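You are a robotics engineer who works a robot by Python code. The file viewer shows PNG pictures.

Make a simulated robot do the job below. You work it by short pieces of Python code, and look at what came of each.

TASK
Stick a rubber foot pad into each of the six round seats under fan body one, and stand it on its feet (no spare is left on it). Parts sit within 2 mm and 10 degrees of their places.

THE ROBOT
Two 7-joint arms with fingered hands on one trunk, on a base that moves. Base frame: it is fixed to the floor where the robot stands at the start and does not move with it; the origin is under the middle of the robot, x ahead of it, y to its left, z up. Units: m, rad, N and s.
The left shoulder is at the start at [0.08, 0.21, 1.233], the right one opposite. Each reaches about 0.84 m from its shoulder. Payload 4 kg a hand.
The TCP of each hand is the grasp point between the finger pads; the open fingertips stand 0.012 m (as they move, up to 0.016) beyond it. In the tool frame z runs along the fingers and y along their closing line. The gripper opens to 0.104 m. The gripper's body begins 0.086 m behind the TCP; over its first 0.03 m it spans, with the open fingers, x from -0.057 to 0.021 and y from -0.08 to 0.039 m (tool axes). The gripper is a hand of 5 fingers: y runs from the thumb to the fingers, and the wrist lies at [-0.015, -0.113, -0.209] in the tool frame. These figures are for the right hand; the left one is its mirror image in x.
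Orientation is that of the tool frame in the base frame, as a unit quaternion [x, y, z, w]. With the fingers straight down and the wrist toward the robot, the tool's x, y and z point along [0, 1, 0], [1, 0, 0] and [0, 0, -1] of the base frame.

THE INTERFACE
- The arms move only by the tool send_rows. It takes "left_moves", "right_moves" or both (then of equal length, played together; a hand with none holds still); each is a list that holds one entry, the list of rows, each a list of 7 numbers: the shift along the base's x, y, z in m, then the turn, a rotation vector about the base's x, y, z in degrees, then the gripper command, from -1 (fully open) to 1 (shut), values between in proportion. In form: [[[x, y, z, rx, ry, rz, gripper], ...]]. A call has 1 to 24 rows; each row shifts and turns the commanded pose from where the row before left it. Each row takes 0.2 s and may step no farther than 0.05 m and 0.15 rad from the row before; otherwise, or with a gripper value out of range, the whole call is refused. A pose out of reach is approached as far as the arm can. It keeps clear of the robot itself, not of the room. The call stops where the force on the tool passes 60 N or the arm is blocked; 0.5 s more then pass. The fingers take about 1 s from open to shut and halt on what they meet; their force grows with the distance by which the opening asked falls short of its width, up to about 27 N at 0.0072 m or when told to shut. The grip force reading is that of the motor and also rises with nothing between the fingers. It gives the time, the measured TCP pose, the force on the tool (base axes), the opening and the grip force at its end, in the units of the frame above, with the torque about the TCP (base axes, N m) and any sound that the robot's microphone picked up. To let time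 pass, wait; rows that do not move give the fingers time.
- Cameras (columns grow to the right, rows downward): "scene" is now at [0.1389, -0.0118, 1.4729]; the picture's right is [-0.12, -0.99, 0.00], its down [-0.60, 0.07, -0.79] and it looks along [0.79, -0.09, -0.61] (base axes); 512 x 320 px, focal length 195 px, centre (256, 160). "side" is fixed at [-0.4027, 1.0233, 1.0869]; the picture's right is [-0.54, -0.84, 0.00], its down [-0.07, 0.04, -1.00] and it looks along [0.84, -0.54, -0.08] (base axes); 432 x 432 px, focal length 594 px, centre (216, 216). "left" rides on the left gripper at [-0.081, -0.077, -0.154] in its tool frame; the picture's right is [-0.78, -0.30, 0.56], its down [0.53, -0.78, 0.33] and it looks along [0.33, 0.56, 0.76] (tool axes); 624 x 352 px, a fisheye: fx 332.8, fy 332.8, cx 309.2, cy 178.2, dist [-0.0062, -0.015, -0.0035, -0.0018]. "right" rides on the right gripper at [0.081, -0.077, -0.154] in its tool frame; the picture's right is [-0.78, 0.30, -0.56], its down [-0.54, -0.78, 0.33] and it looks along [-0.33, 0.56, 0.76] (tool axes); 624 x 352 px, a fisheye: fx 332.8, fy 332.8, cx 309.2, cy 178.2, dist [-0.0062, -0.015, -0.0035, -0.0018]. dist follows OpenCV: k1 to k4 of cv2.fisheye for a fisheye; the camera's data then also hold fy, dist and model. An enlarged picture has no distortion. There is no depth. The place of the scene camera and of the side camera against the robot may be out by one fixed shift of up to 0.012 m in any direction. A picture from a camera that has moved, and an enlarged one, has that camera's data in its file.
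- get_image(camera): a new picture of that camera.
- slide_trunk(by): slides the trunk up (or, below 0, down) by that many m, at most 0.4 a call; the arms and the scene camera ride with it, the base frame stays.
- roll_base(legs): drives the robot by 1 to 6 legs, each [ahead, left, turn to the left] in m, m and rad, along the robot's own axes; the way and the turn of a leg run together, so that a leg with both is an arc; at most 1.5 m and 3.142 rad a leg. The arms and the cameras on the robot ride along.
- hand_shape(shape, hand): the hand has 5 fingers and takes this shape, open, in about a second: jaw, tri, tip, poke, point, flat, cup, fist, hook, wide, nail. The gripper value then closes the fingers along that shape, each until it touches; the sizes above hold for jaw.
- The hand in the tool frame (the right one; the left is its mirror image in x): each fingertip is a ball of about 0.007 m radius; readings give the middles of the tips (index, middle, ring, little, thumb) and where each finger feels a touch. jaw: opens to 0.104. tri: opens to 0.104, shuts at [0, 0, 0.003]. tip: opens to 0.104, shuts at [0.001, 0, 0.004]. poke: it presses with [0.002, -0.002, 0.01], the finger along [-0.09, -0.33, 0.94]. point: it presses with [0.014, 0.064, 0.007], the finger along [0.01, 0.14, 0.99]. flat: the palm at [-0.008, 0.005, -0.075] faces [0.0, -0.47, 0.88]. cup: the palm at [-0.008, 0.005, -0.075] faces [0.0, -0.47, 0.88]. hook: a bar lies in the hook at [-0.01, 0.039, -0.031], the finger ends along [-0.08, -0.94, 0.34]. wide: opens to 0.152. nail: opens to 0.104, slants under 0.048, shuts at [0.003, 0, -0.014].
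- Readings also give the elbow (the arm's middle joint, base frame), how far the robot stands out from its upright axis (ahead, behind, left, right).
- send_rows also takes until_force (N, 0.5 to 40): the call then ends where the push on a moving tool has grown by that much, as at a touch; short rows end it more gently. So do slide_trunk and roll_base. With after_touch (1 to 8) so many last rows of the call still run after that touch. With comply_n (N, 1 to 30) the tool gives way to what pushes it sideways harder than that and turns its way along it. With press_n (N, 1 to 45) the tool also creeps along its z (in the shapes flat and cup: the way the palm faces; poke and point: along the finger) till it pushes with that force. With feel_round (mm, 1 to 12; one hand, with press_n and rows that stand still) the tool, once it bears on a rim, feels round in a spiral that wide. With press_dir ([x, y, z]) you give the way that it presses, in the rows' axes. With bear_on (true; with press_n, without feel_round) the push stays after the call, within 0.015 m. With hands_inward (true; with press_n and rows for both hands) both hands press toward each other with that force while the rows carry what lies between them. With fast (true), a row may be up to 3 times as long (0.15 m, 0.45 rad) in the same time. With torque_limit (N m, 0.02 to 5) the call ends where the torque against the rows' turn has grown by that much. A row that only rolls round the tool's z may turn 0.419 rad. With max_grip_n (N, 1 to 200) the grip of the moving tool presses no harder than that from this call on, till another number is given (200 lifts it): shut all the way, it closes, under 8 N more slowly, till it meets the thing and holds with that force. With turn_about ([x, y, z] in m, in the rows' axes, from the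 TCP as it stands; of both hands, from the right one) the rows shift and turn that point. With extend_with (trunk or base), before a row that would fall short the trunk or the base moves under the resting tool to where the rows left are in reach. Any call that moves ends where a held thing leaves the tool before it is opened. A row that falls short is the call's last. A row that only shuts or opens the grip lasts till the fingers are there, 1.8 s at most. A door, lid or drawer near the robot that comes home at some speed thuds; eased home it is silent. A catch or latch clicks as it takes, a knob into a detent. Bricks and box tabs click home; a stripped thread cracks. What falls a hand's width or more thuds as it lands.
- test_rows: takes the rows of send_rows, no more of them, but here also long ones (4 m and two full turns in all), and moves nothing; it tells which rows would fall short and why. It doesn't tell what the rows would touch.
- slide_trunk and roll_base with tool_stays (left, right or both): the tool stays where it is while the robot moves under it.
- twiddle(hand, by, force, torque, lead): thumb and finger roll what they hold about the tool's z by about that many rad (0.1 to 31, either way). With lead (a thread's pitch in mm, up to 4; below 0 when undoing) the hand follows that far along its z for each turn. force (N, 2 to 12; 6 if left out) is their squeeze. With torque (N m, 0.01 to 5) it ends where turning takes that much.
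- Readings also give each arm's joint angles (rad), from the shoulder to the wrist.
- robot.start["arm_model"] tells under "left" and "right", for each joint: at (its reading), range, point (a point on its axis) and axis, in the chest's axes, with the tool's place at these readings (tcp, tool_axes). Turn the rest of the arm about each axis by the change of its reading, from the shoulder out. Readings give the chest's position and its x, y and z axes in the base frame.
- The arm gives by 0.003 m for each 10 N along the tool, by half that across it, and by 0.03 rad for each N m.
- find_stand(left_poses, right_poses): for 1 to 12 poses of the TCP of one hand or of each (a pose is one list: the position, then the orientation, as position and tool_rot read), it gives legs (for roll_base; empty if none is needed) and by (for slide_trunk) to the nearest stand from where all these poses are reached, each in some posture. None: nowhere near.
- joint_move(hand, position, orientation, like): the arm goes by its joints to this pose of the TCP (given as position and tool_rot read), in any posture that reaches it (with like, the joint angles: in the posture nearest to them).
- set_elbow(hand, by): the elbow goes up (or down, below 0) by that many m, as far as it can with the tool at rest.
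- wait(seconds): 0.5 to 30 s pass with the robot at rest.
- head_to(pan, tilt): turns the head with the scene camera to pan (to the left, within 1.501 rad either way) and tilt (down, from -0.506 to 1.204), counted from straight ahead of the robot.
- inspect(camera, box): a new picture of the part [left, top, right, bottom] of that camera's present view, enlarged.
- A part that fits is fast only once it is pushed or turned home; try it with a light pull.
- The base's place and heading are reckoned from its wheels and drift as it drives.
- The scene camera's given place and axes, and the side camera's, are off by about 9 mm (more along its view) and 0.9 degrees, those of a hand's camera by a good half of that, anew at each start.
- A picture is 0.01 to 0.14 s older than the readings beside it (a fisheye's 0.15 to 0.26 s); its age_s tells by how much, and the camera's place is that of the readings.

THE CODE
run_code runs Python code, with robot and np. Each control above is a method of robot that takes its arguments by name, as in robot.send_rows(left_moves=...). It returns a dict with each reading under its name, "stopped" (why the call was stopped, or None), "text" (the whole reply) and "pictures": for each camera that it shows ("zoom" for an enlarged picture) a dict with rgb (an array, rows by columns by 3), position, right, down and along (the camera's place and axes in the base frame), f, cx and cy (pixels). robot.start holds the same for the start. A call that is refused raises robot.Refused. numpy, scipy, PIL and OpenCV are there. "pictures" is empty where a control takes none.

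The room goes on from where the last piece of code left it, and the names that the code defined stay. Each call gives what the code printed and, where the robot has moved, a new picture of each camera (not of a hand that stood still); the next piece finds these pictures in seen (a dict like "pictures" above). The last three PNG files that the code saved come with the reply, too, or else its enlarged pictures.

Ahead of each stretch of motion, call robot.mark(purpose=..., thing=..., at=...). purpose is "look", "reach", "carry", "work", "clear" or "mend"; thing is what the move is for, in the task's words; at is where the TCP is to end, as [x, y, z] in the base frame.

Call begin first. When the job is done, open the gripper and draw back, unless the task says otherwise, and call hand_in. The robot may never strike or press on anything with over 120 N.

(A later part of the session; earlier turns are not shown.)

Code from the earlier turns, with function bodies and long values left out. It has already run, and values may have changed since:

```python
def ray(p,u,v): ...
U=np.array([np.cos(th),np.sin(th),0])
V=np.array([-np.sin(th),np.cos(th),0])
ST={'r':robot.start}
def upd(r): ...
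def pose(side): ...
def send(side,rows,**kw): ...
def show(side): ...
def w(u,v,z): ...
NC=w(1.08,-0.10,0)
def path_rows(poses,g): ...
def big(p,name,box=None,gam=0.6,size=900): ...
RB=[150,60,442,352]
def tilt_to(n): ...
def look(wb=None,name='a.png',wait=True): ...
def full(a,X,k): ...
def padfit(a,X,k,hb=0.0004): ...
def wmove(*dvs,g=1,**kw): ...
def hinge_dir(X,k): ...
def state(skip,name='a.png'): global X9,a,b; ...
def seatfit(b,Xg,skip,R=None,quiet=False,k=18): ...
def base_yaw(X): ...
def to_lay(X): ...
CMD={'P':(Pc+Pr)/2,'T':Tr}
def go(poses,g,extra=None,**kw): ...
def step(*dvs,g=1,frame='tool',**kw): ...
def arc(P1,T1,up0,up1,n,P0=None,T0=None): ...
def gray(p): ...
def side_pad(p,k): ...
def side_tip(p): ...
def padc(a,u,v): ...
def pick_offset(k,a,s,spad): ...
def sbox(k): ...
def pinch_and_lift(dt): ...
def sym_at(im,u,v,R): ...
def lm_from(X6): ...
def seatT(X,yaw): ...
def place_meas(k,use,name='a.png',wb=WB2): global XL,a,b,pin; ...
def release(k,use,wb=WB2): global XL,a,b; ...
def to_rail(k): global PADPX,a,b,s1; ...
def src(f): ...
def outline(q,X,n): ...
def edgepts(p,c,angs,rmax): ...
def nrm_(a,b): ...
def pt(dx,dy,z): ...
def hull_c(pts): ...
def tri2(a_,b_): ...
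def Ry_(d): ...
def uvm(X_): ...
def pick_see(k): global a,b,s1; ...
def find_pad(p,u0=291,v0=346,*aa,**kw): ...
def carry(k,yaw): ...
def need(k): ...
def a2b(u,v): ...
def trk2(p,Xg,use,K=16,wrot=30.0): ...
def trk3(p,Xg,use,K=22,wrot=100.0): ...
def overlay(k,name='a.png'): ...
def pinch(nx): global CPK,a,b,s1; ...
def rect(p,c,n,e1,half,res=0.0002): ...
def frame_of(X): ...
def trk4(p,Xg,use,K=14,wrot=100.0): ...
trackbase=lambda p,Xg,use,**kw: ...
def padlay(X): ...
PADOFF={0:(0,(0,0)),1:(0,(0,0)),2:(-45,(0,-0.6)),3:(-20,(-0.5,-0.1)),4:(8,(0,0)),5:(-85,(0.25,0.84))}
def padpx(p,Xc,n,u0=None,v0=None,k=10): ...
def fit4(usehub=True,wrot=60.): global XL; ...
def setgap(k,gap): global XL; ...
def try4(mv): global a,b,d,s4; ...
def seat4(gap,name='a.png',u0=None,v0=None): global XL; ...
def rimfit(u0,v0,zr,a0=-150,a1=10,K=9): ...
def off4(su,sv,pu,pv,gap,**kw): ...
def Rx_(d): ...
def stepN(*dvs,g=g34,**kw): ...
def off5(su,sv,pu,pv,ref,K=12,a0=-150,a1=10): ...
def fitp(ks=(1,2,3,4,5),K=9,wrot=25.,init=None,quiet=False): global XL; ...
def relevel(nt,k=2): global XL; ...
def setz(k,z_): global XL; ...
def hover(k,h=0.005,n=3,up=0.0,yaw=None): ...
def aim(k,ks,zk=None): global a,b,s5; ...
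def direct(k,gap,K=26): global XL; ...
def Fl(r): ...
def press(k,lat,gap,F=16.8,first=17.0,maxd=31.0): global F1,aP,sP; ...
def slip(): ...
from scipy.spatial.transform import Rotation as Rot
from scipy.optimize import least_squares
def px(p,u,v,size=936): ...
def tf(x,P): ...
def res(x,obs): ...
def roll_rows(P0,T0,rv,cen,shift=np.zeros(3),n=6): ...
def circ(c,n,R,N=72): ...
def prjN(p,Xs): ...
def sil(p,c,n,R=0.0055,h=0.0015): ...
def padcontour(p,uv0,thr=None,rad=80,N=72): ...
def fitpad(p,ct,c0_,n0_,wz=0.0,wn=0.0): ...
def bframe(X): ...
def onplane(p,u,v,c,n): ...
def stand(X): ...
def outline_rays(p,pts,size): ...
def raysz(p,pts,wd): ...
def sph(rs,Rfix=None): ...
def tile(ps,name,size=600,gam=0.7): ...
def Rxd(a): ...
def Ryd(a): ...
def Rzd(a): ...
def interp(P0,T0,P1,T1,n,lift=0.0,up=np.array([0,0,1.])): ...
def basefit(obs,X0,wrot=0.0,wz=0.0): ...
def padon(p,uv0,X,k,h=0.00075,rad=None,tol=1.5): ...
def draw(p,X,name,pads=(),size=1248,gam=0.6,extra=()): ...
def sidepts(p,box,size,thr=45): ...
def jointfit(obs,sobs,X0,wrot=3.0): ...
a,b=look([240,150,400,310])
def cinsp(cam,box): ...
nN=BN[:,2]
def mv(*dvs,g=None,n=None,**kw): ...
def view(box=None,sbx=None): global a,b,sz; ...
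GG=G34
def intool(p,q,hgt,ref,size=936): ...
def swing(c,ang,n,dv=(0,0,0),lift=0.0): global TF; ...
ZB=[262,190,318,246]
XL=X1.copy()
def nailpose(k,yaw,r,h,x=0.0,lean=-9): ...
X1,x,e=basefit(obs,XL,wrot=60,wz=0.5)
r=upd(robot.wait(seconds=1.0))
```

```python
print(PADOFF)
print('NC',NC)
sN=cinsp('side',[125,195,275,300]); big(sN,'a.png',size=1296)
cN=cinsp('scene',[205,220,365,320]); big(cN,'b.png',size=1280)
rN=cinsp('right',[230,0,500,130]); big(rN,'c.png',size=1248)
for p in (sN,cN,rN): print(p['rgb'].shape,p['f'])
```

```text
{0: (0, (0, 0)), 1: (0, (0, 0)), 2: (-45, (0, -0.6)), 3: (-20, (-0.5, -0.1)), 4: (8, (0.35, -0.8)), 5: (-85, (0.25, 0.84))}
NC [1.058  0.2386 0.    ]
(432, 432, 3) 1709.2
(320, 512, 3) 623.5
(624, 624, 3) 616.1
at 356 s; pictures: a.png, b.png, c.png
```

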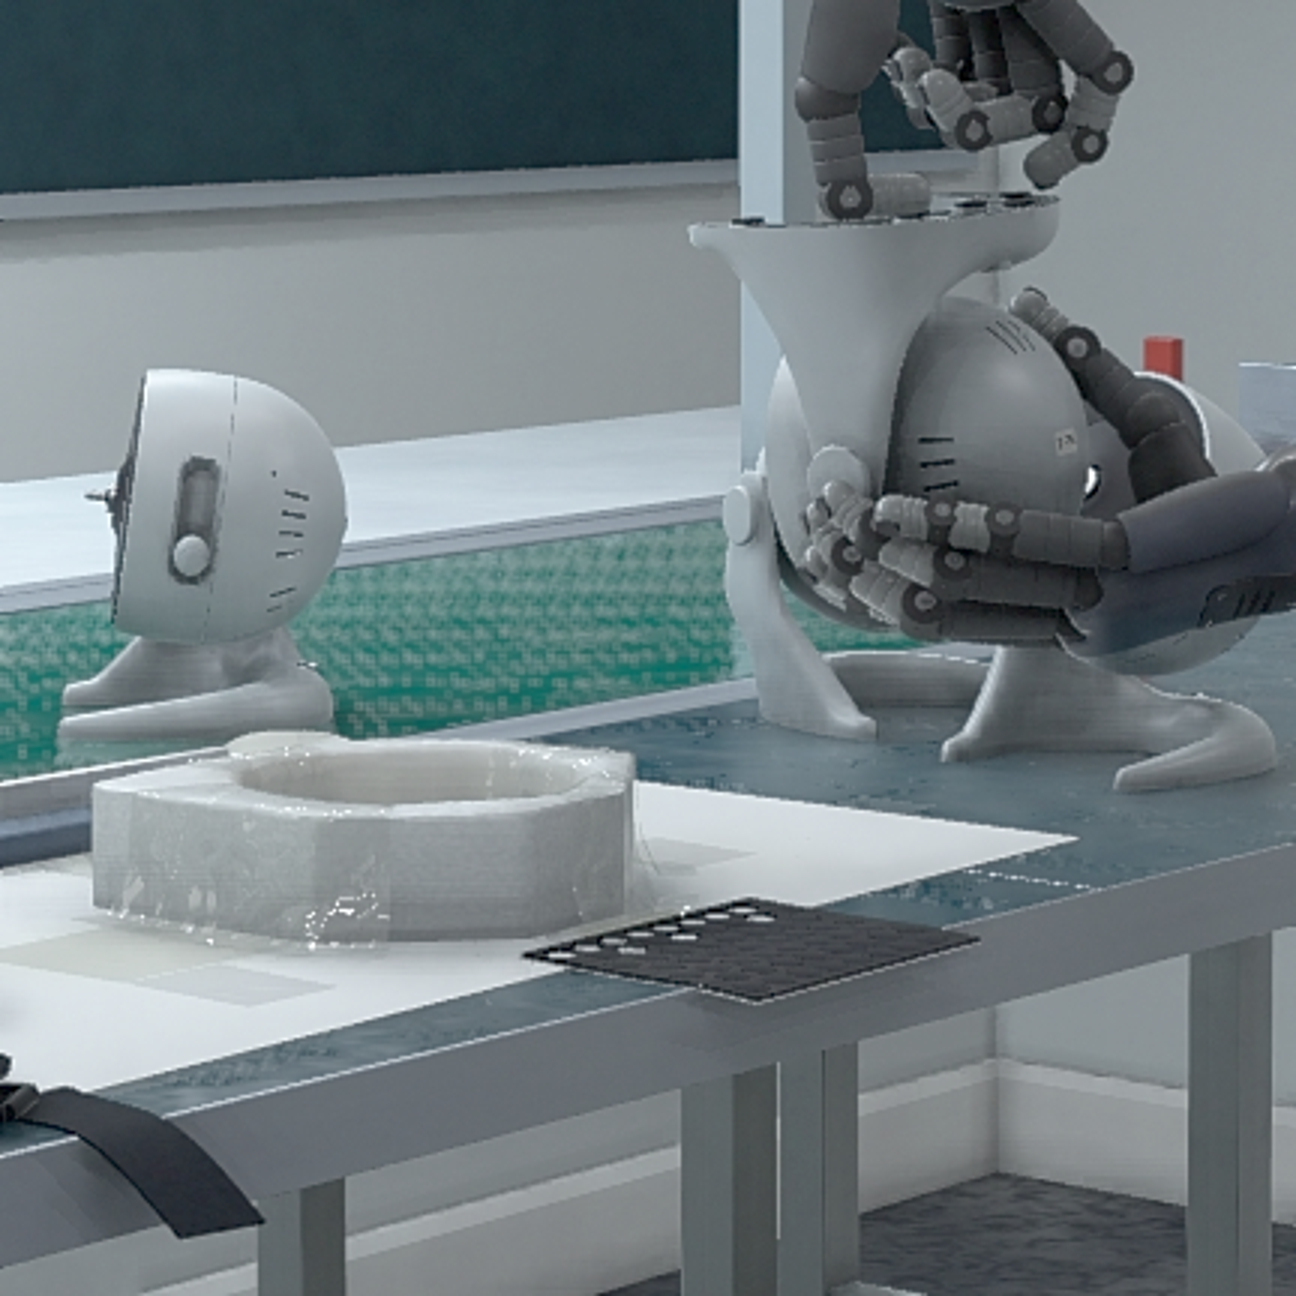

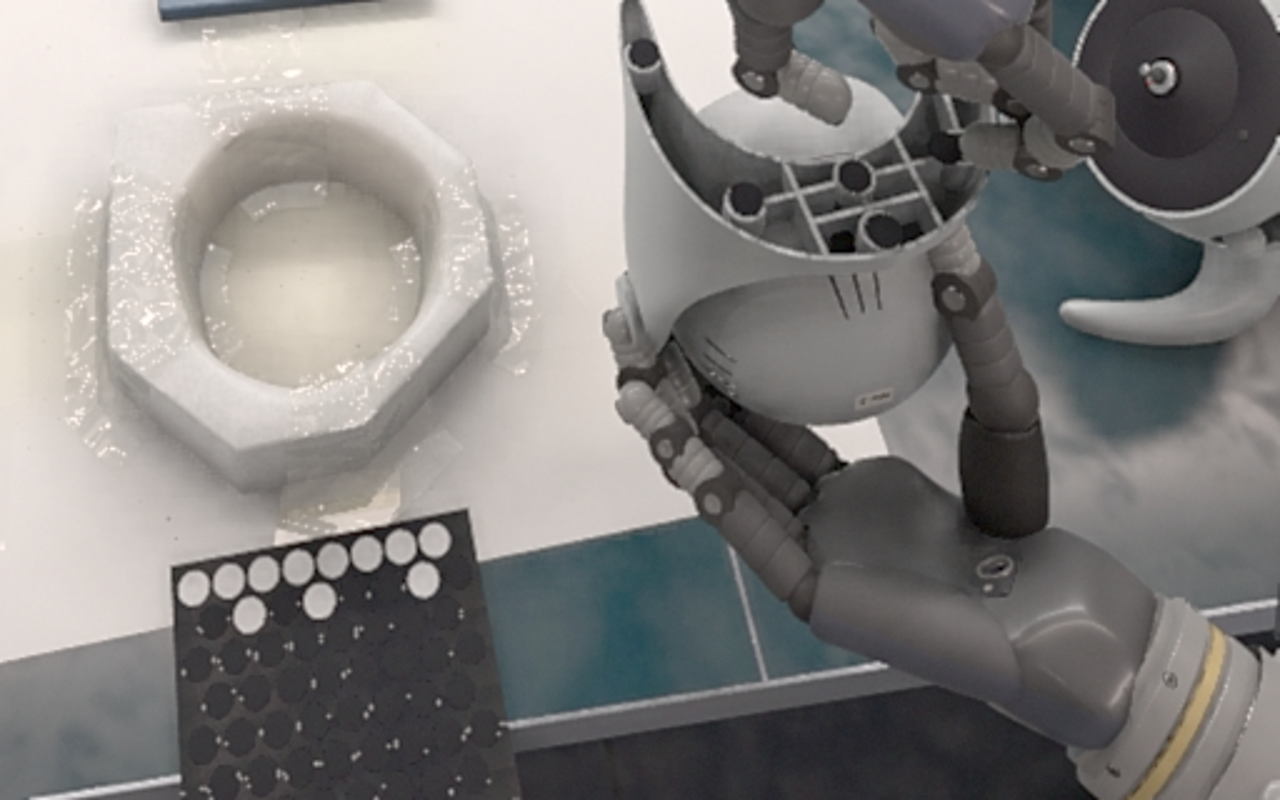

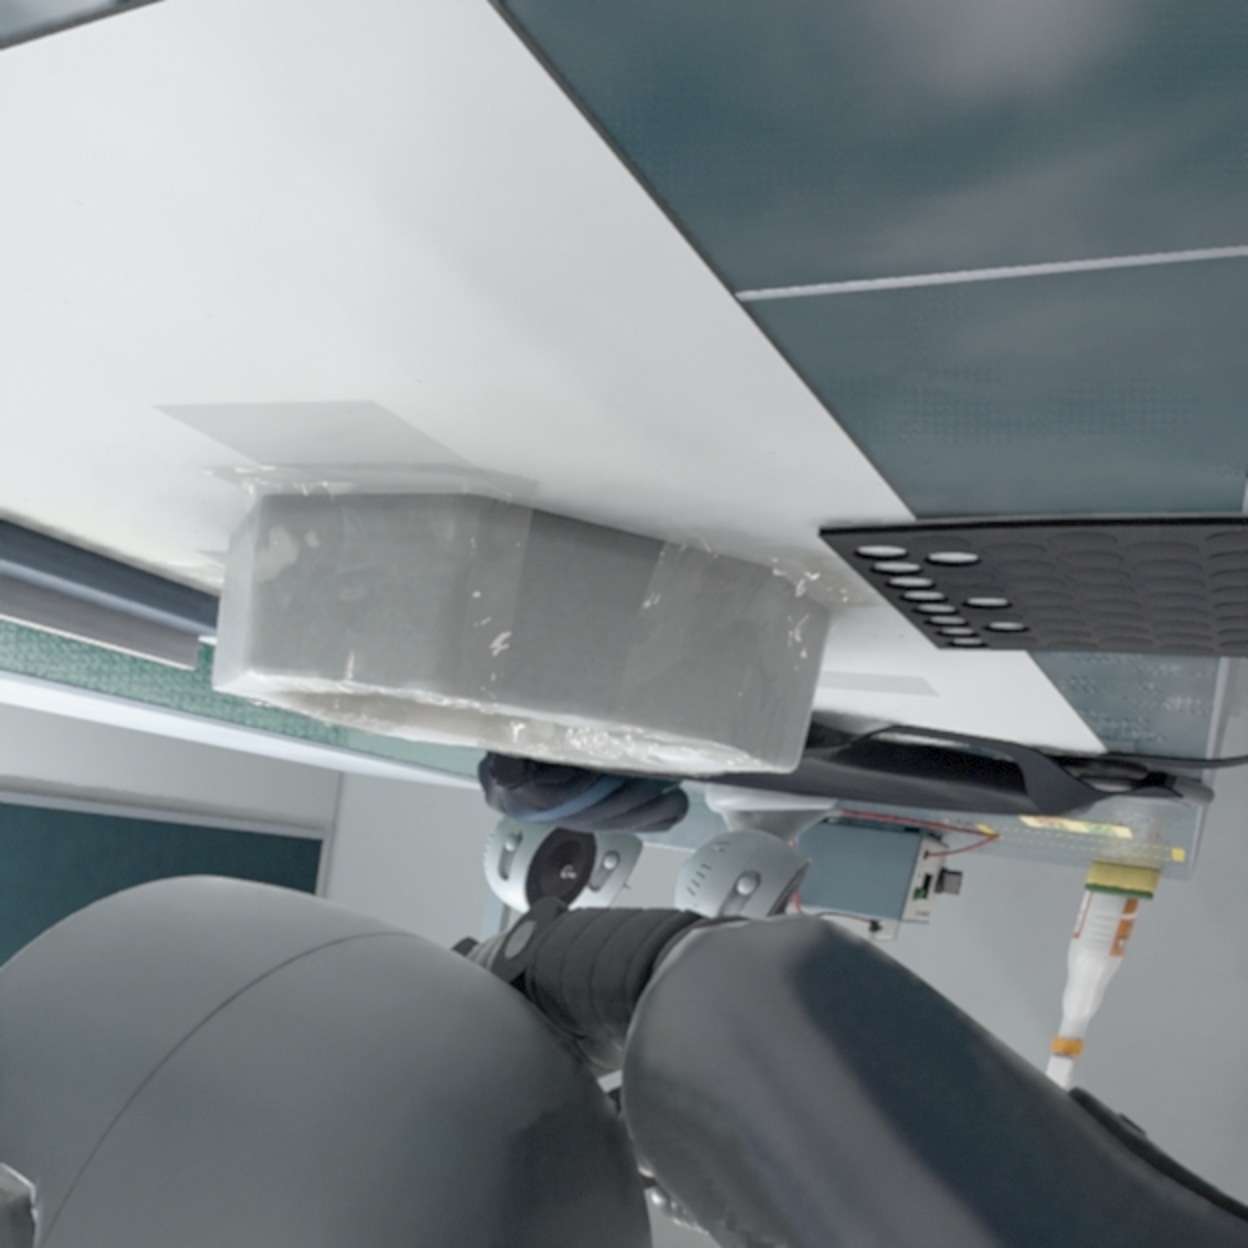

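```python
def P_(p,q,wd): k=p['rgb'].shape[1]/wd; return ((q[0]+.5)*k-.5,(q[1]+.5)*k-.5)
def tri(l):
    A_=np.zeros((3,3));b_=np.zeros(3)
    for p,q,wd in l:
        o,d=ray(p,*P_(p,q,wd)); d=d/np.linalg.norm(d); M=np.eye(3)-np.outer(d,d); A_+=M; b_+=M@o
    X_=np.linalg.solve(A_,b_)
    return X_,[round(1e3*np.linalg.norm(np.cross(X_-ray(p,*P_(p,q,wd))[0],ray(p,*P_(p,q,wd))[1]/np.linalg.norm(ray(p,*P_(p,q,wd))[1]))),1) for p,q,wd in l]
for nm,l in {'rear corner top':[(cN,(240,450),1280),(sN,(540,810),1296),(rN,(795,770),1248)],
             'left corner top':[(cN,(108,350),1280),(sN,(320,815),1296)],
             'far left top':[(cN,(119,110),1280),(sN,(94,785),1296)],
             'right top':[(cN,(492,275),1280),(rN,(455,693),1248)],
             'rear corner foot':[(cN,(245,490),1280),(sN,(530,940),1296),(rN,(832,607),1248)],
             'little pip':[(cN,(712,503),1280),(sN,(1003,518),1296)],'little dip':[(cN,(668,447),1280),(sN,(942,511),1296)],
             'label':[(cN,(873,400),1280),(sN,(1066,440),1296)],'knuckle':[(cN,(624,300),1280),(sN,(838,476),1296)]}.items():
    X_,e=tri(l); print(nm,np.round(uvm(X_),1),e)
ZC=0.821
outer=[uvm(onplane(cN,*P_(cN,q,1280),np.array([0,0,ZC]),np.array([0,0,1.])))[:2] for q in [(119,110),(372,82),(472,165),(492,275),(362,425),(240,450),(108,350)]]
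inner=[uvm(onplane(cN,*P_(cN,q,1280),np.array([0,0,ZC]),np.array([0,0,1.])))[:2] for q in [(178,220),(205,160),(270,118),(340,115),(410,150),(440,215),(425,300),(380,360),(300,388),(240,372),(190,310)]]
print(np.round(outer)); print(np.round(inner))
PR_,Rm=pose('right'); print(np.round(uvm(PR_),1))
print([np.round(uvm(PR_+Rm@np.array(t))) for t in ST['r']['right_fingertips']])
print('seats',np.round([uvm(x) for x in X1[:6]],1))
```

```text
rear corner top [1004.8  -70.2  820.9] [np.float64(2.0), np.float64(1.4), np.float64(0.8)]
left corner top [1049.5  -19.3  821.8] [np.float64(0.7), np.float64(0.7)]
far left top [1155.2  -21.9  820.8] [np.float64(1.3), np.float64(1.3)]
right top [1058.2 -174.8  820.8] [np.float64(2.6), np.float64(2.6)]
rear corner foot [1006.6  -68.6  779.3] [np.float64(1.9), np.float64(0.2), np.float64(2.0)]
little pip [ 938.7 -224.8  901.9] [np.float64(0.0), np.float64(0.0)]
little dip [ 956.  -214.6  904. ] [np.float64(0.2), np.float64(0.2)]
label [ 954.9 -281.4  921.8] [np.float64(0.0), np.float64(0.0)]
knuckle [ 999.  -210.7  913.8] [np.float64(2.2), np.float64(2.2)]
[[1156.  -21.]
 [1156. -136.]
 [1110. -175.]
 [1061. -176.]
 [1010. -116.]
 [1007.  -70.]
 [1050.  -19.]]
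[[1101.  -47.]
 [1127.  -59.]
 [1144.  -89.]
 [1141. -120.]
 [1120. -149.]
 [1089. -158.]
 [1054. -147.]
 [1033. -126.]
 [1026.  -94.]
 [1035.  -71.]
 [1062.  -52.]]
[1001.9 -276.   932.5]
[array([1021., -232.,  883.]), array([1013., -224.,  899.]), array([ 998., -213.,  908.]), array([ 974., -212.,  905.]), array([ 995., -313.,  963.])]
seats [[1048.4 -219.5  997.9]
 [ 991.8 -238.8 1000.4]
 [ 995.  -274.9 1003.3]
 [ 976.7 -276.7 1003.7]
 [ 999.3 -310.9 1006.1]
 [1058.7 -318.8 1005.7]]
at 356 s; pictures: none, as the robot has not moved
```

```python
rn=cinsp('right',RB); big(rn,'a.png',size=1248,gam=0.5)
sN2=cinsp('side',[205,205,265,265]); big(sN2,'b.png',size=1000,gam=0.5)
lw=cinsp('left',[230,150,432,352]); big(lw,'c.png',size=1000,gam=0.5)
```

```text
at 356 s; pictures: a.png, b.png, c.png
```

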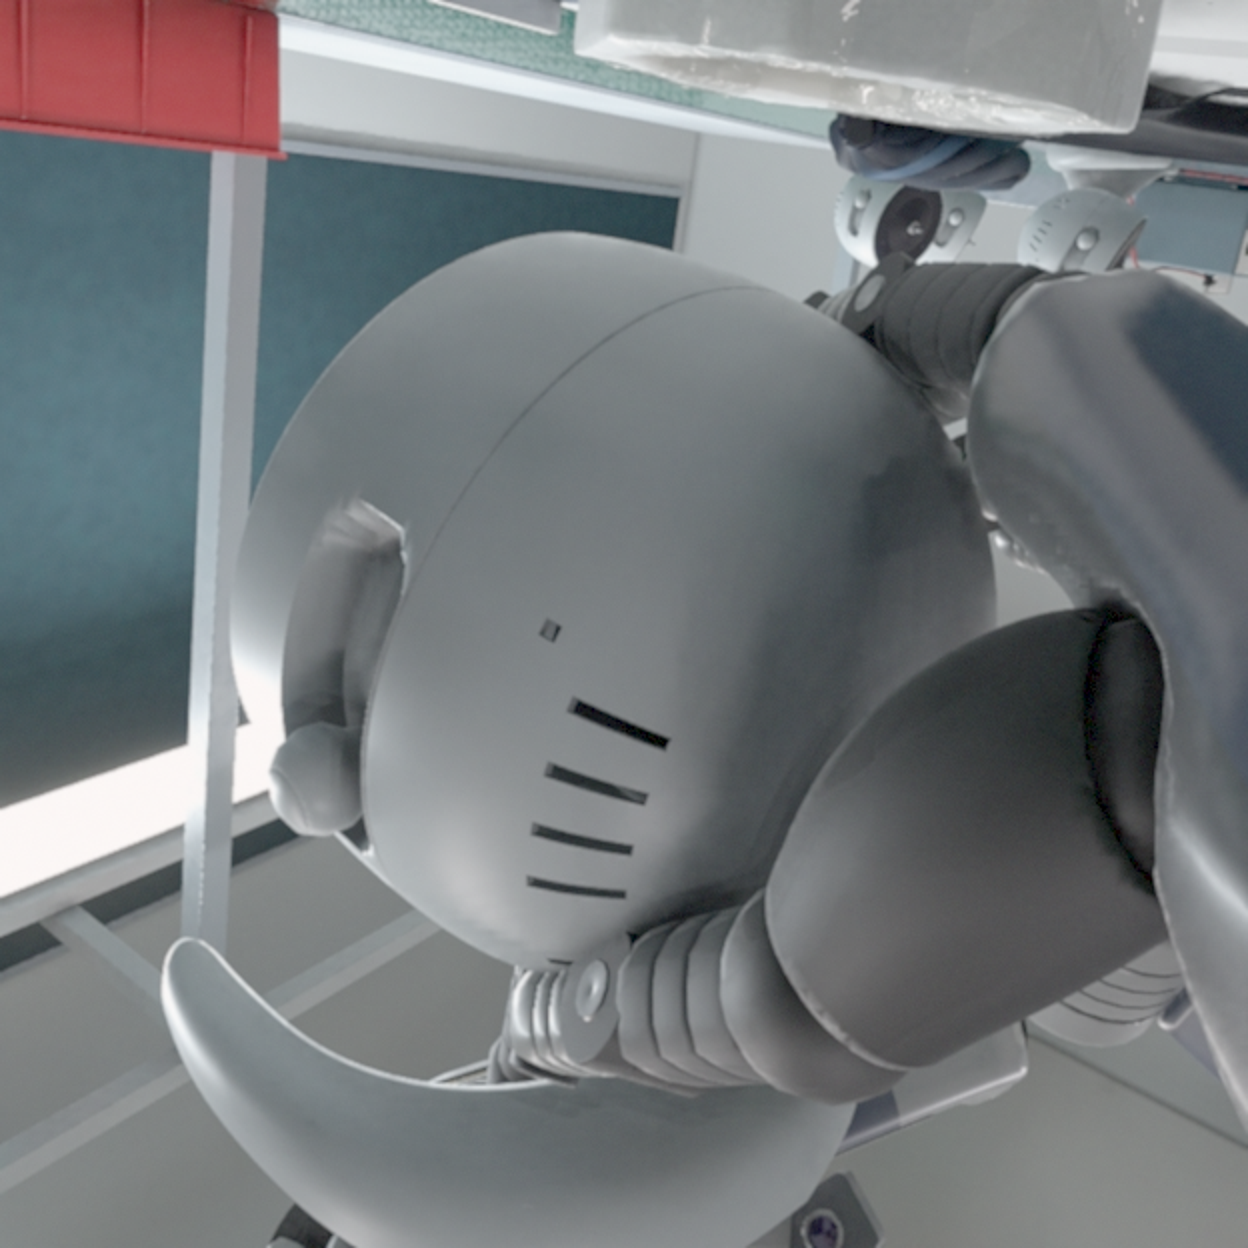

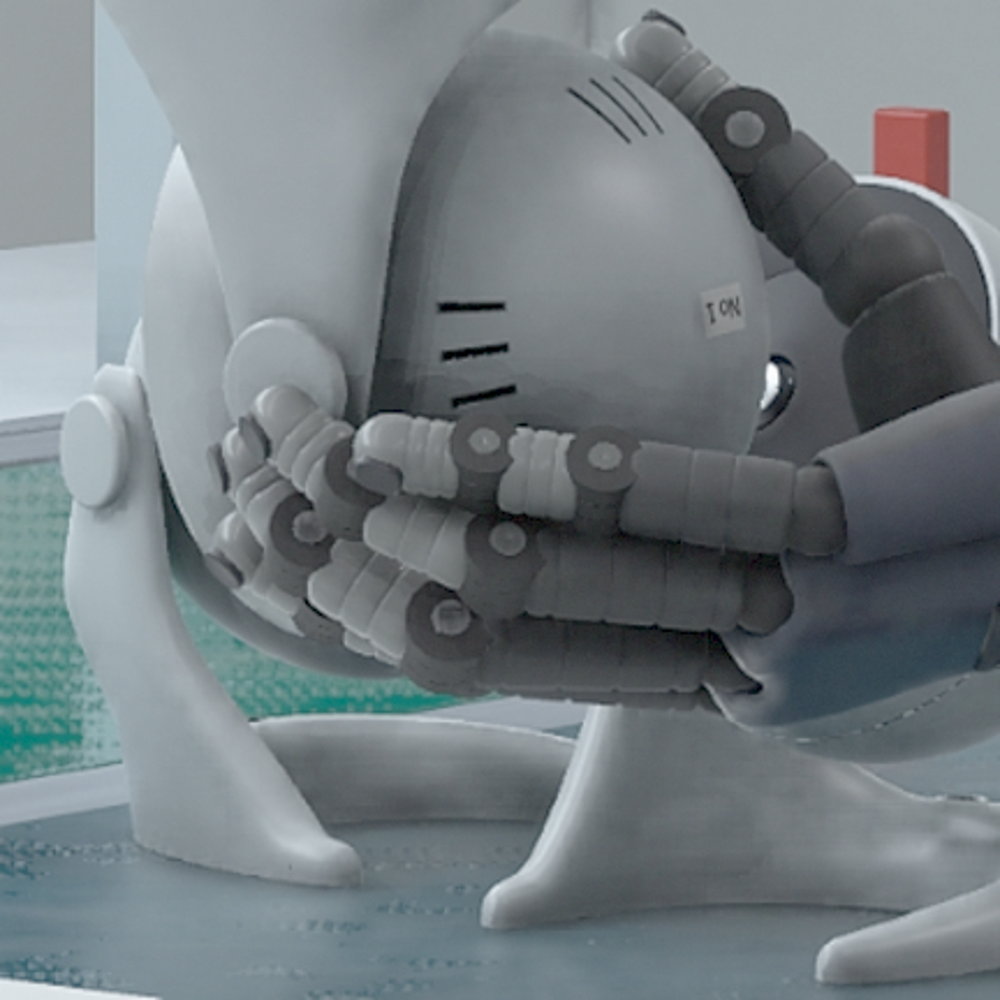

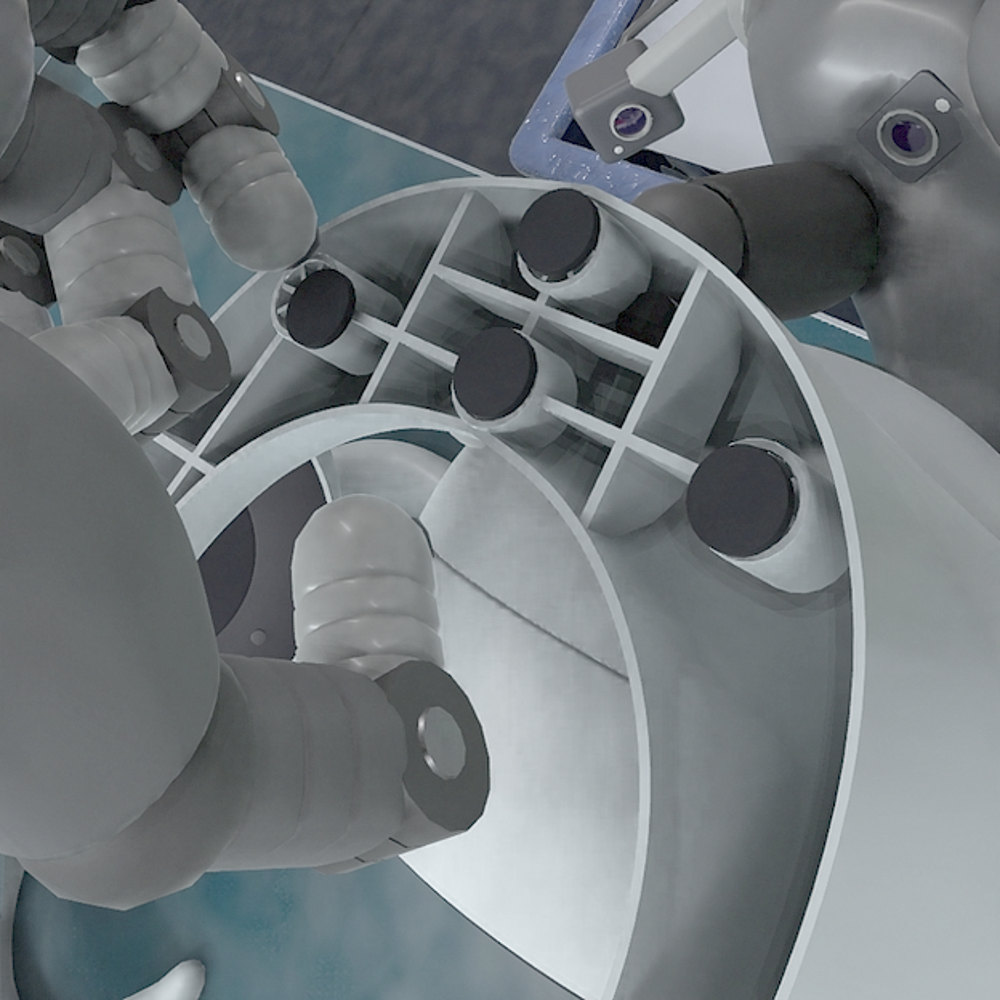

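```python
seam=[(rn,q,1248) for q in [(755,288),(700,292),(640,320),(560,378),(490,455),(430,548),(385,650),(366,740),(365,820)]]+[(lw,q,1000) for q in [(437,555),(500,600),(560,642),(626,678)]]
rim=[(rn,q,1248) for q in [(550,232),(480,250),(400,296),(330,365),(270,455),(238,550),(230,630)]]+[(sN2,q,1000) for q in [(180,145),(152,230),(141,330),(148,430),(175,520)]]
def dcirc(p,q,wd,c,n,R):
    o,d=ray(p,*P_(p,q,wd)); d=d/np.linalg.norm(d); pts=circ(c,n,R,720)
    return np.linalg.norm(np.cross(pts-o,d),axis=1).min()*1e3
def unp(x):
    C_=w(*(x[:3]*1e-3)); A_=(np.cos(x[3])*U+np.sin(x[3])*V)*np.cos(x[4])+np.array([0,0,-np.sin(x[4])]); return C_,A_
def f(x):
    C_,A_=unp(x)
    return [dcirc(*s_,C_,A_,x[5]*1e-3) for s_ in seam]+[dcirc(*s_,C_+A_*x[6]*1e-3,A_,x[7]*1e-3) for s_ in rim]+[(x[5]-55.5)*.5,(x[6]-35)*.3,(x[7]-52.5)*.3,(x[3]-0.098)*20]
s_=least_squares(f,[1000,-278,917,0.1,0.3,55.5,35,52.5],diff_step=None,x_scale=[1,1,1,.02,.02,1,1,1],jac=lambda x:np.array([(np.array(f(x+e))-np.array(f(x-e)))/(2*e.sum()) for e in np.diag([.1,.1,.1,.002,.002,.1,.1,.1])]).T)
x=s_.x; print(np.round(x,2),np.degrees(x[3:5]),np.round(s_.fun,1))
HCs,HAx=unp(x)
pts=circ(HCs+HAx*x[6]*1e-3,HAx,x[7]*1e-3,720); lo=pts[pts[:,2].argmin()]; print('rim lowest',np.round(uvm(lo),1))
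pts=circ(HCs,HAx,x[5]*1e-3,720); print('seam lowest',np.round(uvm(pts[pts[:,2].argmin()]),1))
for nm,l in {'index pip bottom':[(rn,(905,256),1248),(sN2,(450,692),1000)],'index dip':[(rn,(820,293),1248),(sN2,(312,635),1000)],'mcp':[(rn,(1120,268),1248),(sN2,(750,725),1000)]}.items():
    X_,e=tri(l); print(nm,np.round(uvm(X_),1),e)
print('cam',np.round(uvm(np.array(rn['position'])),1))
```

```text
[1010.24 -282.24  916.39    0.06    0.16   54.44   36.85   50.09] [3.7039 9.3386] [ 0.5  0.3  0.5  0.2  0.1  0.   0.1  0.1  0.7  0.6  0.2  0.1  0.3  0.1  0.6  0.6  0.5  0.1  0.2  0.7  1.5  1.5  0.4  1.3  2.9 -0.5  0.6 -0.7 -0.7]
rim lowest [1038.4 -280.6  861. ]
seam lowest [1001.4 -283.   862.7]
index pip bottom [ 990.8 -249.7  855.7] [np.float64(0.8), np.float64(0.8)]
index dip [1011.1 -236.8  865.5] [np.float64(0.8), np.float64(0.8)]
mcp [ 949.6 -281.6  850.2] [np.float64(1.4), np.float64(1.4)]
cam [ 915.  -433.2  846.4]
at 356 s; pictures: none, as the robot has not moved
```

```python
S1=1000
obs=[(lw,7,px(lw,397,335,S1),0),(lw,6,px(lw,624,439,S1),0),(lw,10,px(lw,435,269,S1),0),(lw,11,px(lw,659,356,S1),0),(lw,8,px(lw,194,459,S1),0),(lw,9,px(lw,537,308,S1),0)]
X1,x,e=basefit(obs,XL,wrot=60,wz=0.5); print(np.round(x[:3]*1e3,1),np.round(np.degrees(x[3:]),1),np.round(e,2))
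for k,q in {1:(738,500),2:(492,372),3:(556,232),4:(319,307)}.items():
    o=padon(lw,px(lw,*q,S1),X1,k); print(k,o[:3])
XL=X1.copy()
PR_,Rm=pose('right')
B0=w(1.021,-0.281,0.861)
def rplan(Bt,yaw,n=20):
    ps=[]
    for i in range(1,n+1):
        t=i/n; f=min(1,t/0.8); f=0.5-0.5*np.cos(np.pi*f); fz=np.clip((t-0.35)/0.65,0,1); fz=0.5-0.5*np.cos(np.pi*fz)
        Bc=B0+(Bt-B0)*np.array([f,f,fz]); Rr=Rzd(yaw*f)
        ps.append((Bc+Rr@(PR_-B0),Rr@Rm,Bc,Rr))
    return ps
for yaw in (0,-8,-14):
    ps=rplan(w(1.019,-0.093,0.820),yaw)
    rows=path_rows([(PR_,Rm)]+[p[:2] for p in ps],1)
    t=robot.test_rows(right_moves=[rows])['text']; print(yaw,t[:500])
    Pf,Tf=ps[-1][:2]; print(' cam',np.round(uvm(ps[-1][2]+ps[-1][3]@(np.array(rn['position'])-B0))),'wrist',np.round(uvm(Pf+Tf@np.array([-0.015,-0.113,-0.209]))))
print(ST['r']['trunk travel left (down, up)'],ST['r']['chest position'],np.round(uvm(np.array(ST['r']['chest position']))),ST['r']['stands out'])
```

```text
[3.5 0.6 0.2] [-0.4  0.9 -0.5] [ 1.23 -0.28 -0.63  0.41 -0.93  0.53  0.2  -1.31 -0.52 -0.25  0.65  0.96 -0.41  0.9  -0.5   0.1 ]
1 (array([ 0.09, -0.67]), 58, np.float64(0.11))
2 (array([-0.57,  0.04]), 52, np.float64(0.08))
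3 (array([-0.94, -0.9 ]), 53, np.float64(0.1))
4 (array([0.83, 4.32]), 66, np.float64(0.08))
0 every row is in reach
right fingertips at the last pose, as now bent (base frame): [[0.983, 0.274, 0.842], [0.973, 0.279, 0.858], [0.955, 0.285, 0.867], [0.932, 0.279, 0.864], [0.983, 0.19, 0.922]]
 cam [ 913. -245.  805.] wrist [ 807. -220.  846.]
-8 every row is in reach
right fingertips at the last pose, as now bent (base frame): [[0.989, 0.275, 0.842], [0.98, 0.282, 0.858], [0.963, 0.29, 0.867], [0.94, 0.288, 0.864], [0.978, 0.192, 0.922]]
 cam [ 893. -229.  805.] wrist [ 791. -189.  846.]
-14 every row is in reach
right fingertips at the last pose, as now bent (base frame): [[0.994, 0.276, 0.842], [0.986, 0.284, 0.858], [0.97, 0.294, 0.867], [0.946, 0.294, 0.864], [0.974, 0.195, 0.922]]
 cam [ 879. -215.  805.] wrist [ 783. -165.  846.]
[-0.605, 0.235] [0.6144, 0.1, 1.2301] [ 615.  -95. 1230.] [0.551, 0.27, 0.281, 0.371]
at 356 s; pictures: scene, side
```

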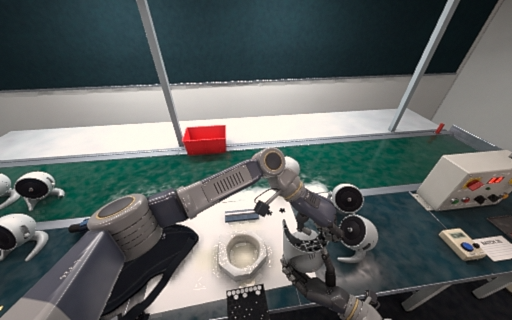

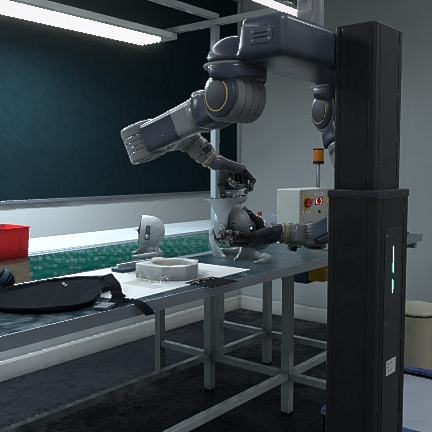

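```python
N=24
ps=rplan(w(1.019,-0.093,0.828),-7,n=N)
Bf,Rf=ps[-1][2],ps[-1][3]
TNAIL=np.array([-0.0021,-0.0205,-0.0080])     # thumb nail's front edge, first guess
def thumbpose(k,yaw,r,h,x=0.0,lean=6,X=None):
    X=XL if X is None else X
    T0_=seatT(X,yaw); T_=T0_@Rxd(lean)
    return X[k]+DK2+T0_@np.array([x,-r,-h])*1e-3-T_@TNAIL,T_,T0_
DK2=np.zeros(3)
Ph,Th,_=thumbpose(4,-103,14,20)
P0_,T0_=CMD['P'].copy(),CMD['T'].copy(); rv=Rot.from_matrix(Th@T0_.T).as_rotvec()
lp=[]
for i,(Pr,Tr,Bc,Rr) in enumerate(ps,1):
    up=min(1,i/3); f=np.clip((i-3)/12,0,1); f=0.5-0.5*np.cos(np.pi*f)
    Prel=(P0_+nN*0.022*(0.5-0.5*np.cos(np.pi*up)))*(1-f)+Ph*f; Trel=Rot.from_rotvec(rv*f).as_matrix()@T0_
    lp.append((Bc+Rr@(Prel-B0),Rr@Trel))
rrows=path_rows([(PR_,Rm)]+[p[:2] for p in ps],1); lrows=path_rows([(P0_,T0_)]+lp,GG)
print(np.round(np.abs(np.array(rrows)).max(0),3),np.round(np.abs(np.array(lrows)).max(0),3),np.round((Ph-P0_)@nN,4))
t=robot.test_rows(left_moves=[lrows],right_moves=[rrows])['text']; print(t[:300])
if 'every row' in t:
    robot.mark(purpose='carry',thing='fan body one (onto the cradle, to bear the pressing)',at=[float(x) for x in ps[-1][0]])
    r=go(lp,GG,right_moves=[rrows]); print(r['stopped'])
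    XL=Bf+(XL-B0)@Rf.T; BN=bframe(XL); nN=BN[:,2]; TF=seatT(XL,-103)
    upd(robot.wait(seconds=0.5)); show('left'); show('right')
    sN=cinsp('side',[140,190,250,300]); big(sN,'c.png',size=1100)
    b=cinsp('left',[200,150,402,352]); big(b,'b.png',size=1100,gam=0.55)
    rN=cinsp('right',[200,40,420,200]); big(rN,'a.png',size=1000)
```

```text
[0.005 0.015 0.003 0.    0.    0.572 1.   ] [0.005 0.012 0.011 1.94  0.141 2.919 0.346] 0.02
every row is in reach
left fingertips at the last pose, as now bent (base frame): [[0.982, 0.163, 0.998], [0.992, 0.191, 1.031], [1.008, 0.195, 1.039], [1.02, 0.196, 1.045], [0.98, 0.212, 1.0]]
right fingertips at the last pose, as now bent (base frame): [[0.988, 0.275, 0.85], [0.979, 0.282, 0.866],
None
left {'position': [0.9823, 0.1875, 0.9844], 'tool_rot': [0.999, 0.029, -0.01, -0.012], 'wrist_force': [0.6, -0.2, 0.9], 'mean force': [0.39, 0.26, 0.01], 'ft_torque': [0.02, 0.02, 0.04], 'opening': 0.0339, 'grip_force': 0.1, 'shape': 'nail', 'fingertips': [[-0.0011, 0.025, -0.014], [0.0082, -0.0034, -0.0471], [0.0243, -0.007, -0.0552], [0.0364, -0.0077, -0.0601], [-0.0021, -0.0252, -0.0144]], 'joint angles': [0.457, 1.384, -1.525, 1.679, 1.777, -1.141, -0.674], 'elbow': [0.8247, 0.5435, 1.1752]}
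right {'position': [0.9783, 0.2293, 0.8998], 'tool_rot': [-0.306, 0.331, -0.166, 0.877], 'wrist_force': [-0.4, -0.4, -3.1], 'mean force': [-0.12, -0.16, -3.35], 'ft_torque': [0.02, 0.04, 0.02], 'opening': 0.101, 'grip_force': 27.0, 'shape': 'wide', 'fingertips': [[0.0083, 0.0684, -0.0032], [-0.0096, 0.0617, 0.0027], [-0.029, 0.0611, -0.0005], [-0.0438, 0.0575, -0.0195], [0.0024, -0.0477, 0.0026]], 'touch': [[0.0095, 0.0657, -0.0034], [-0.0098, 0.0597, 0.0007], None, None, [0.0037, -0.0421, -0.0062]], 'joint angles': [0.457, -0.588, -0.538, 1.541, 2.128, -0.744, 1.079], 'elbow': [0.5697, -0.0603, 0.9868]}
at 363 s; pictures: scene, right, left, side, c.png, b.png, a.png
```

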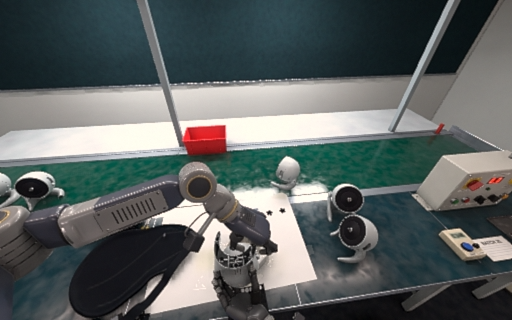

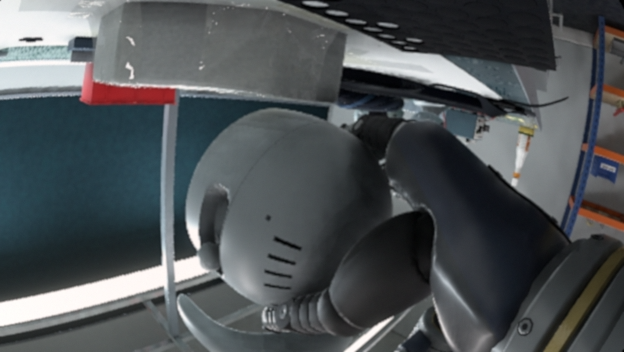

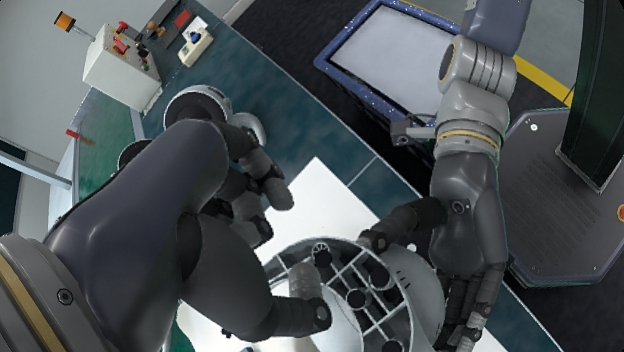

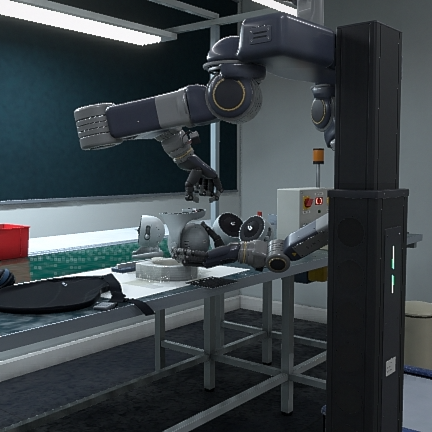

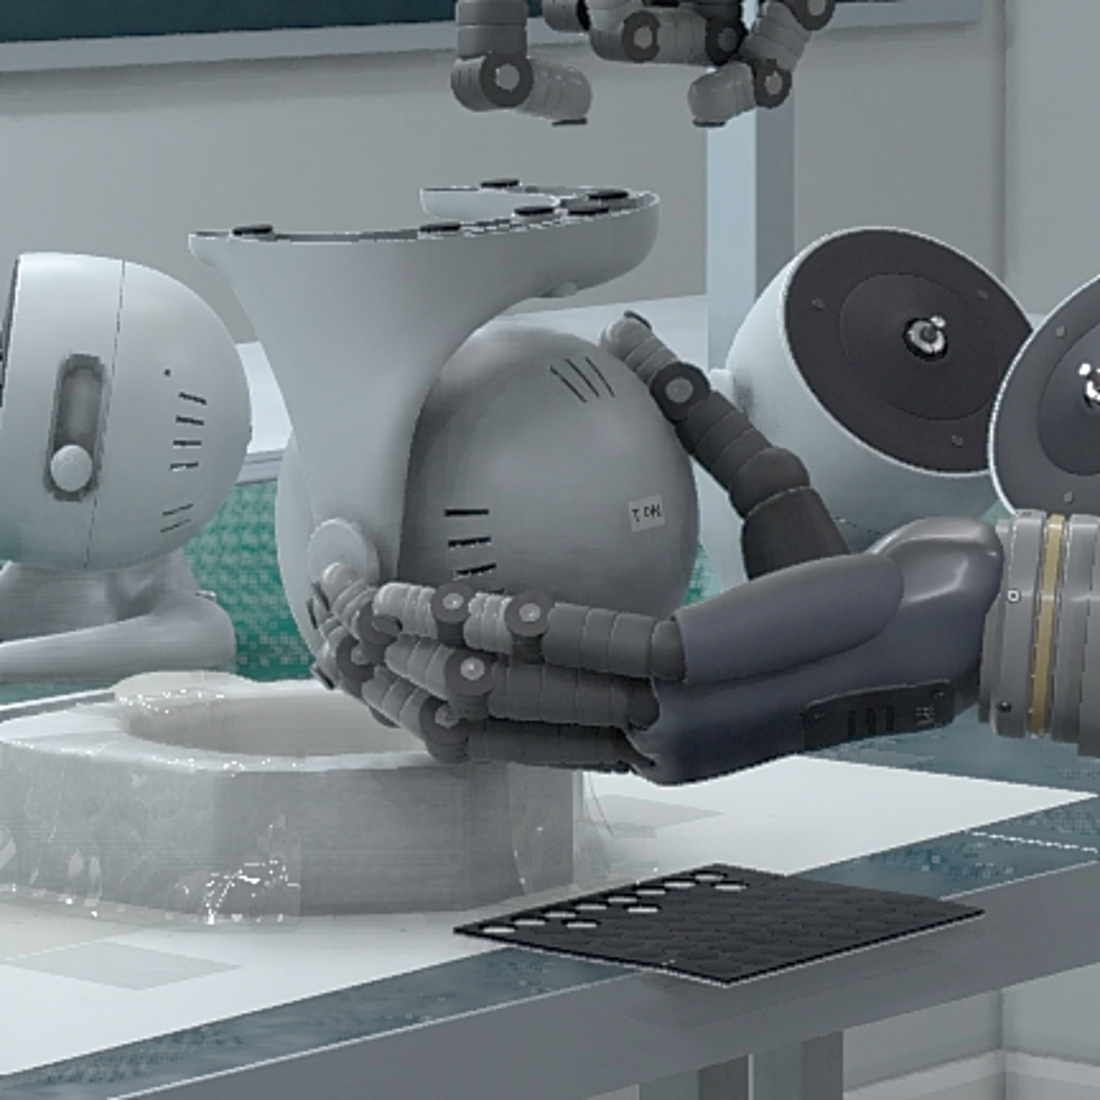

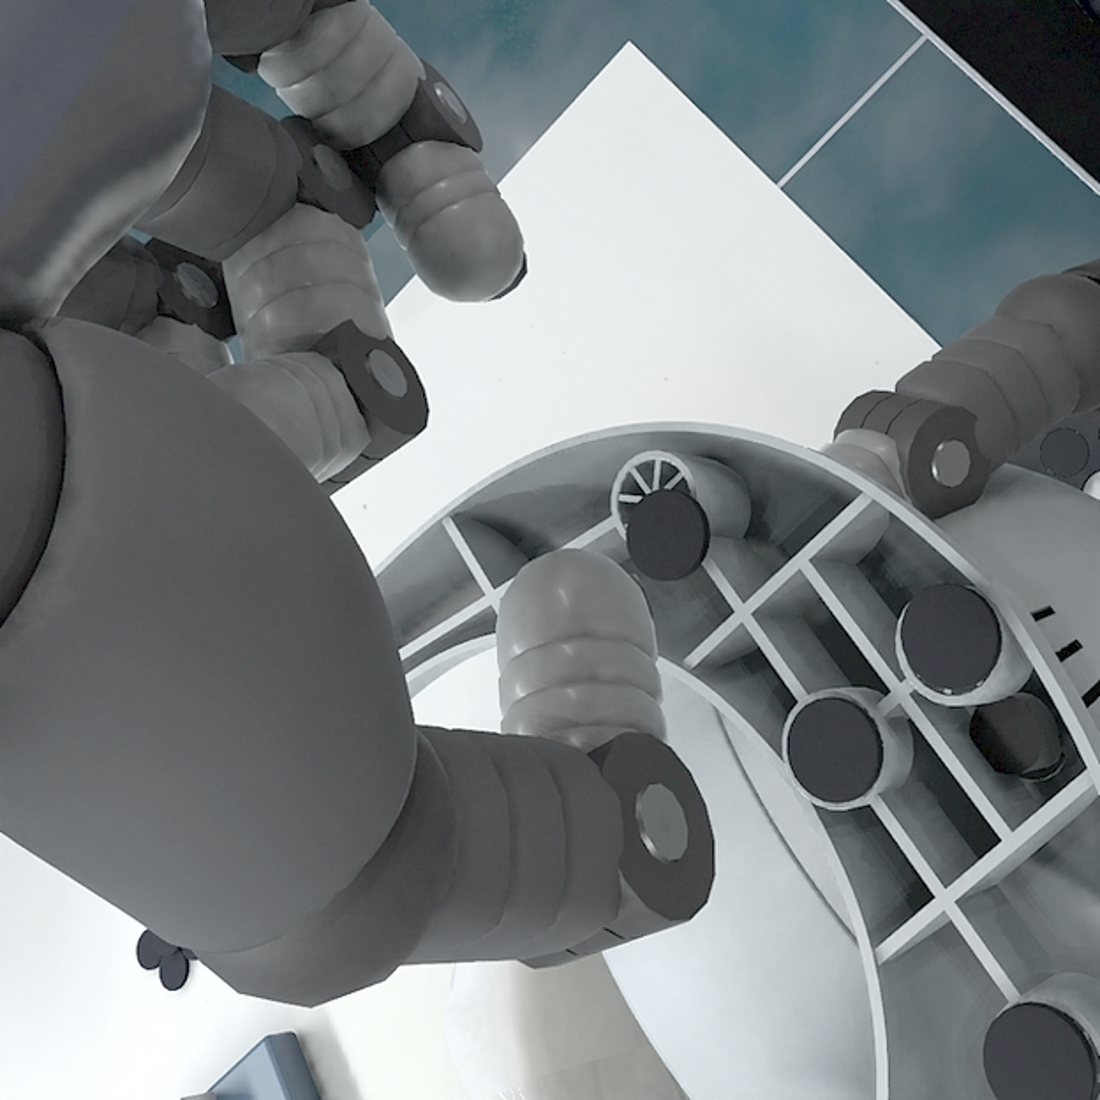

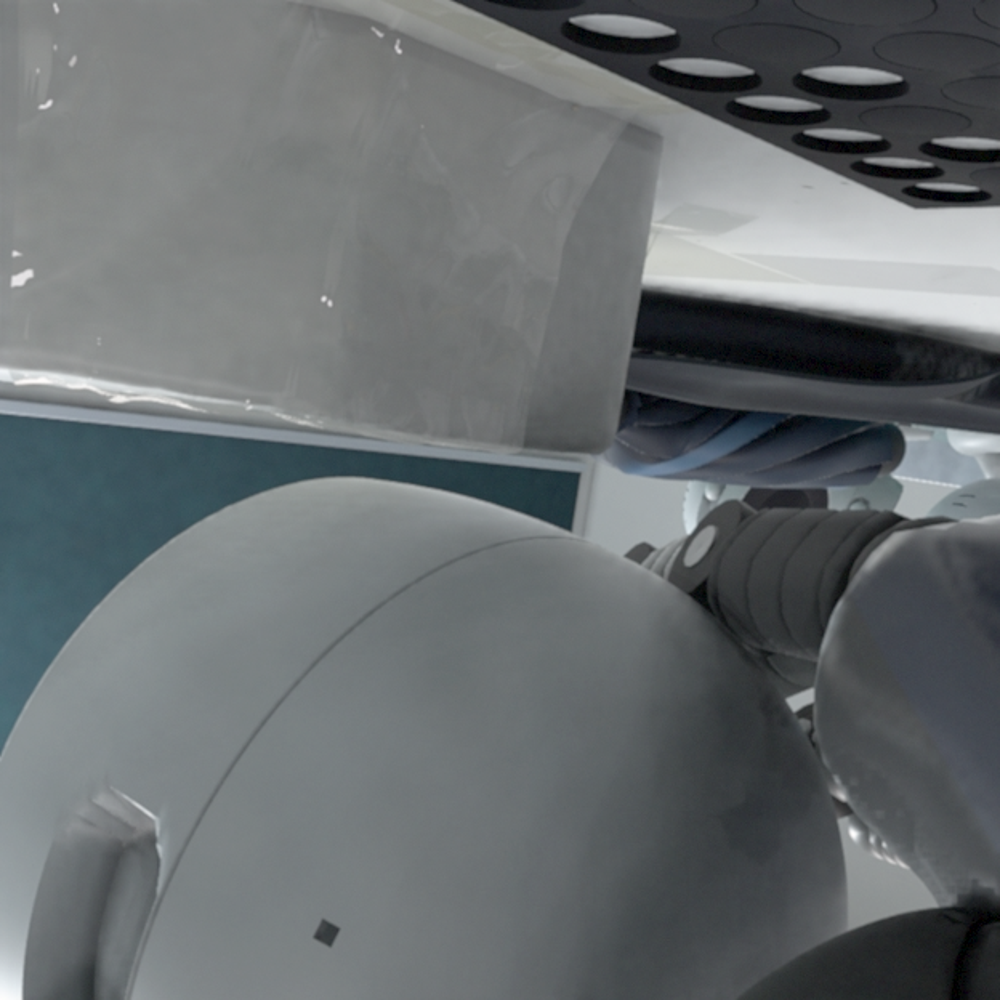

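```python
dz=[1.5,2,1.5,1,1,1,1,1,1,1,1]
rrows=[[0,0,-d*1e-3,0,0,0,1] for d in dz]
robot.mark(purpose='carry',thing='fan body one (onto the cradle, to bear the pressing)',at=[0.9783,0.2293,0.891])
z0=pose('right')[0][2]
r=send('right',rrows,until_force=3.2); print(r['stopped'])
upd(robot.wait(seconds=1.0)); show('right'); print('down',(z0-pose('right')[0][2])*1e3)
sN=cinsp('side',[140,190,250,300]); big(sN,'c.png',size=1100)
rN=cinsp('right',[200,40,420,200]); big(rN,'a.png',size=1000)
```

```text
STOPPED: stopped in row 10 (right hand): the force on the tool changed by as much as was asked; the commanded pose now lies on the row's line, as far along as the tool got
stopped in row 10 (right hand): the force on the tool changed by as much as was asked; the commanded pose now lies on the row's line, as far along as the tool got
right {'position': [0.9778, 0.2295, 0.8908], 'tool_rot': [-0.306, 0.33, -0.166, 0.877], 'wrist_force': [-0.5, -1.0, -1.1], 'mean force': [0.32, -0.23, -1.37], 'ft_torque': [-0.03, 0.01, -0.03], 'opening': 0.1011, 'grip_force': 26.6, 'shape': 'wide', 'fingertips': [[0.0083, 0.0684, -0.0032], [-0.0096, 0.0617, 0.0027], [-0.029, 0.0611, -0.0005], [-0.0438, 0.0575, -0.0195], [0.0024, -0.0477, 0.0026]], 'touch': [[0.008, 0.0636, -0.0035], [-0.0098, 0.06, 0.0003], None, None, [0.0046, -0.0427, -0.0062]], 'joint angles': [0.475, -0.576, -0.543, 1.501, 2.142, -0.768, 1.056], 'elbow': [0.5748, -0.0558, 0.9902]}
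down 9.000000000000007
at 366 s; pictures: scene, right, side, c.png, a.png
```

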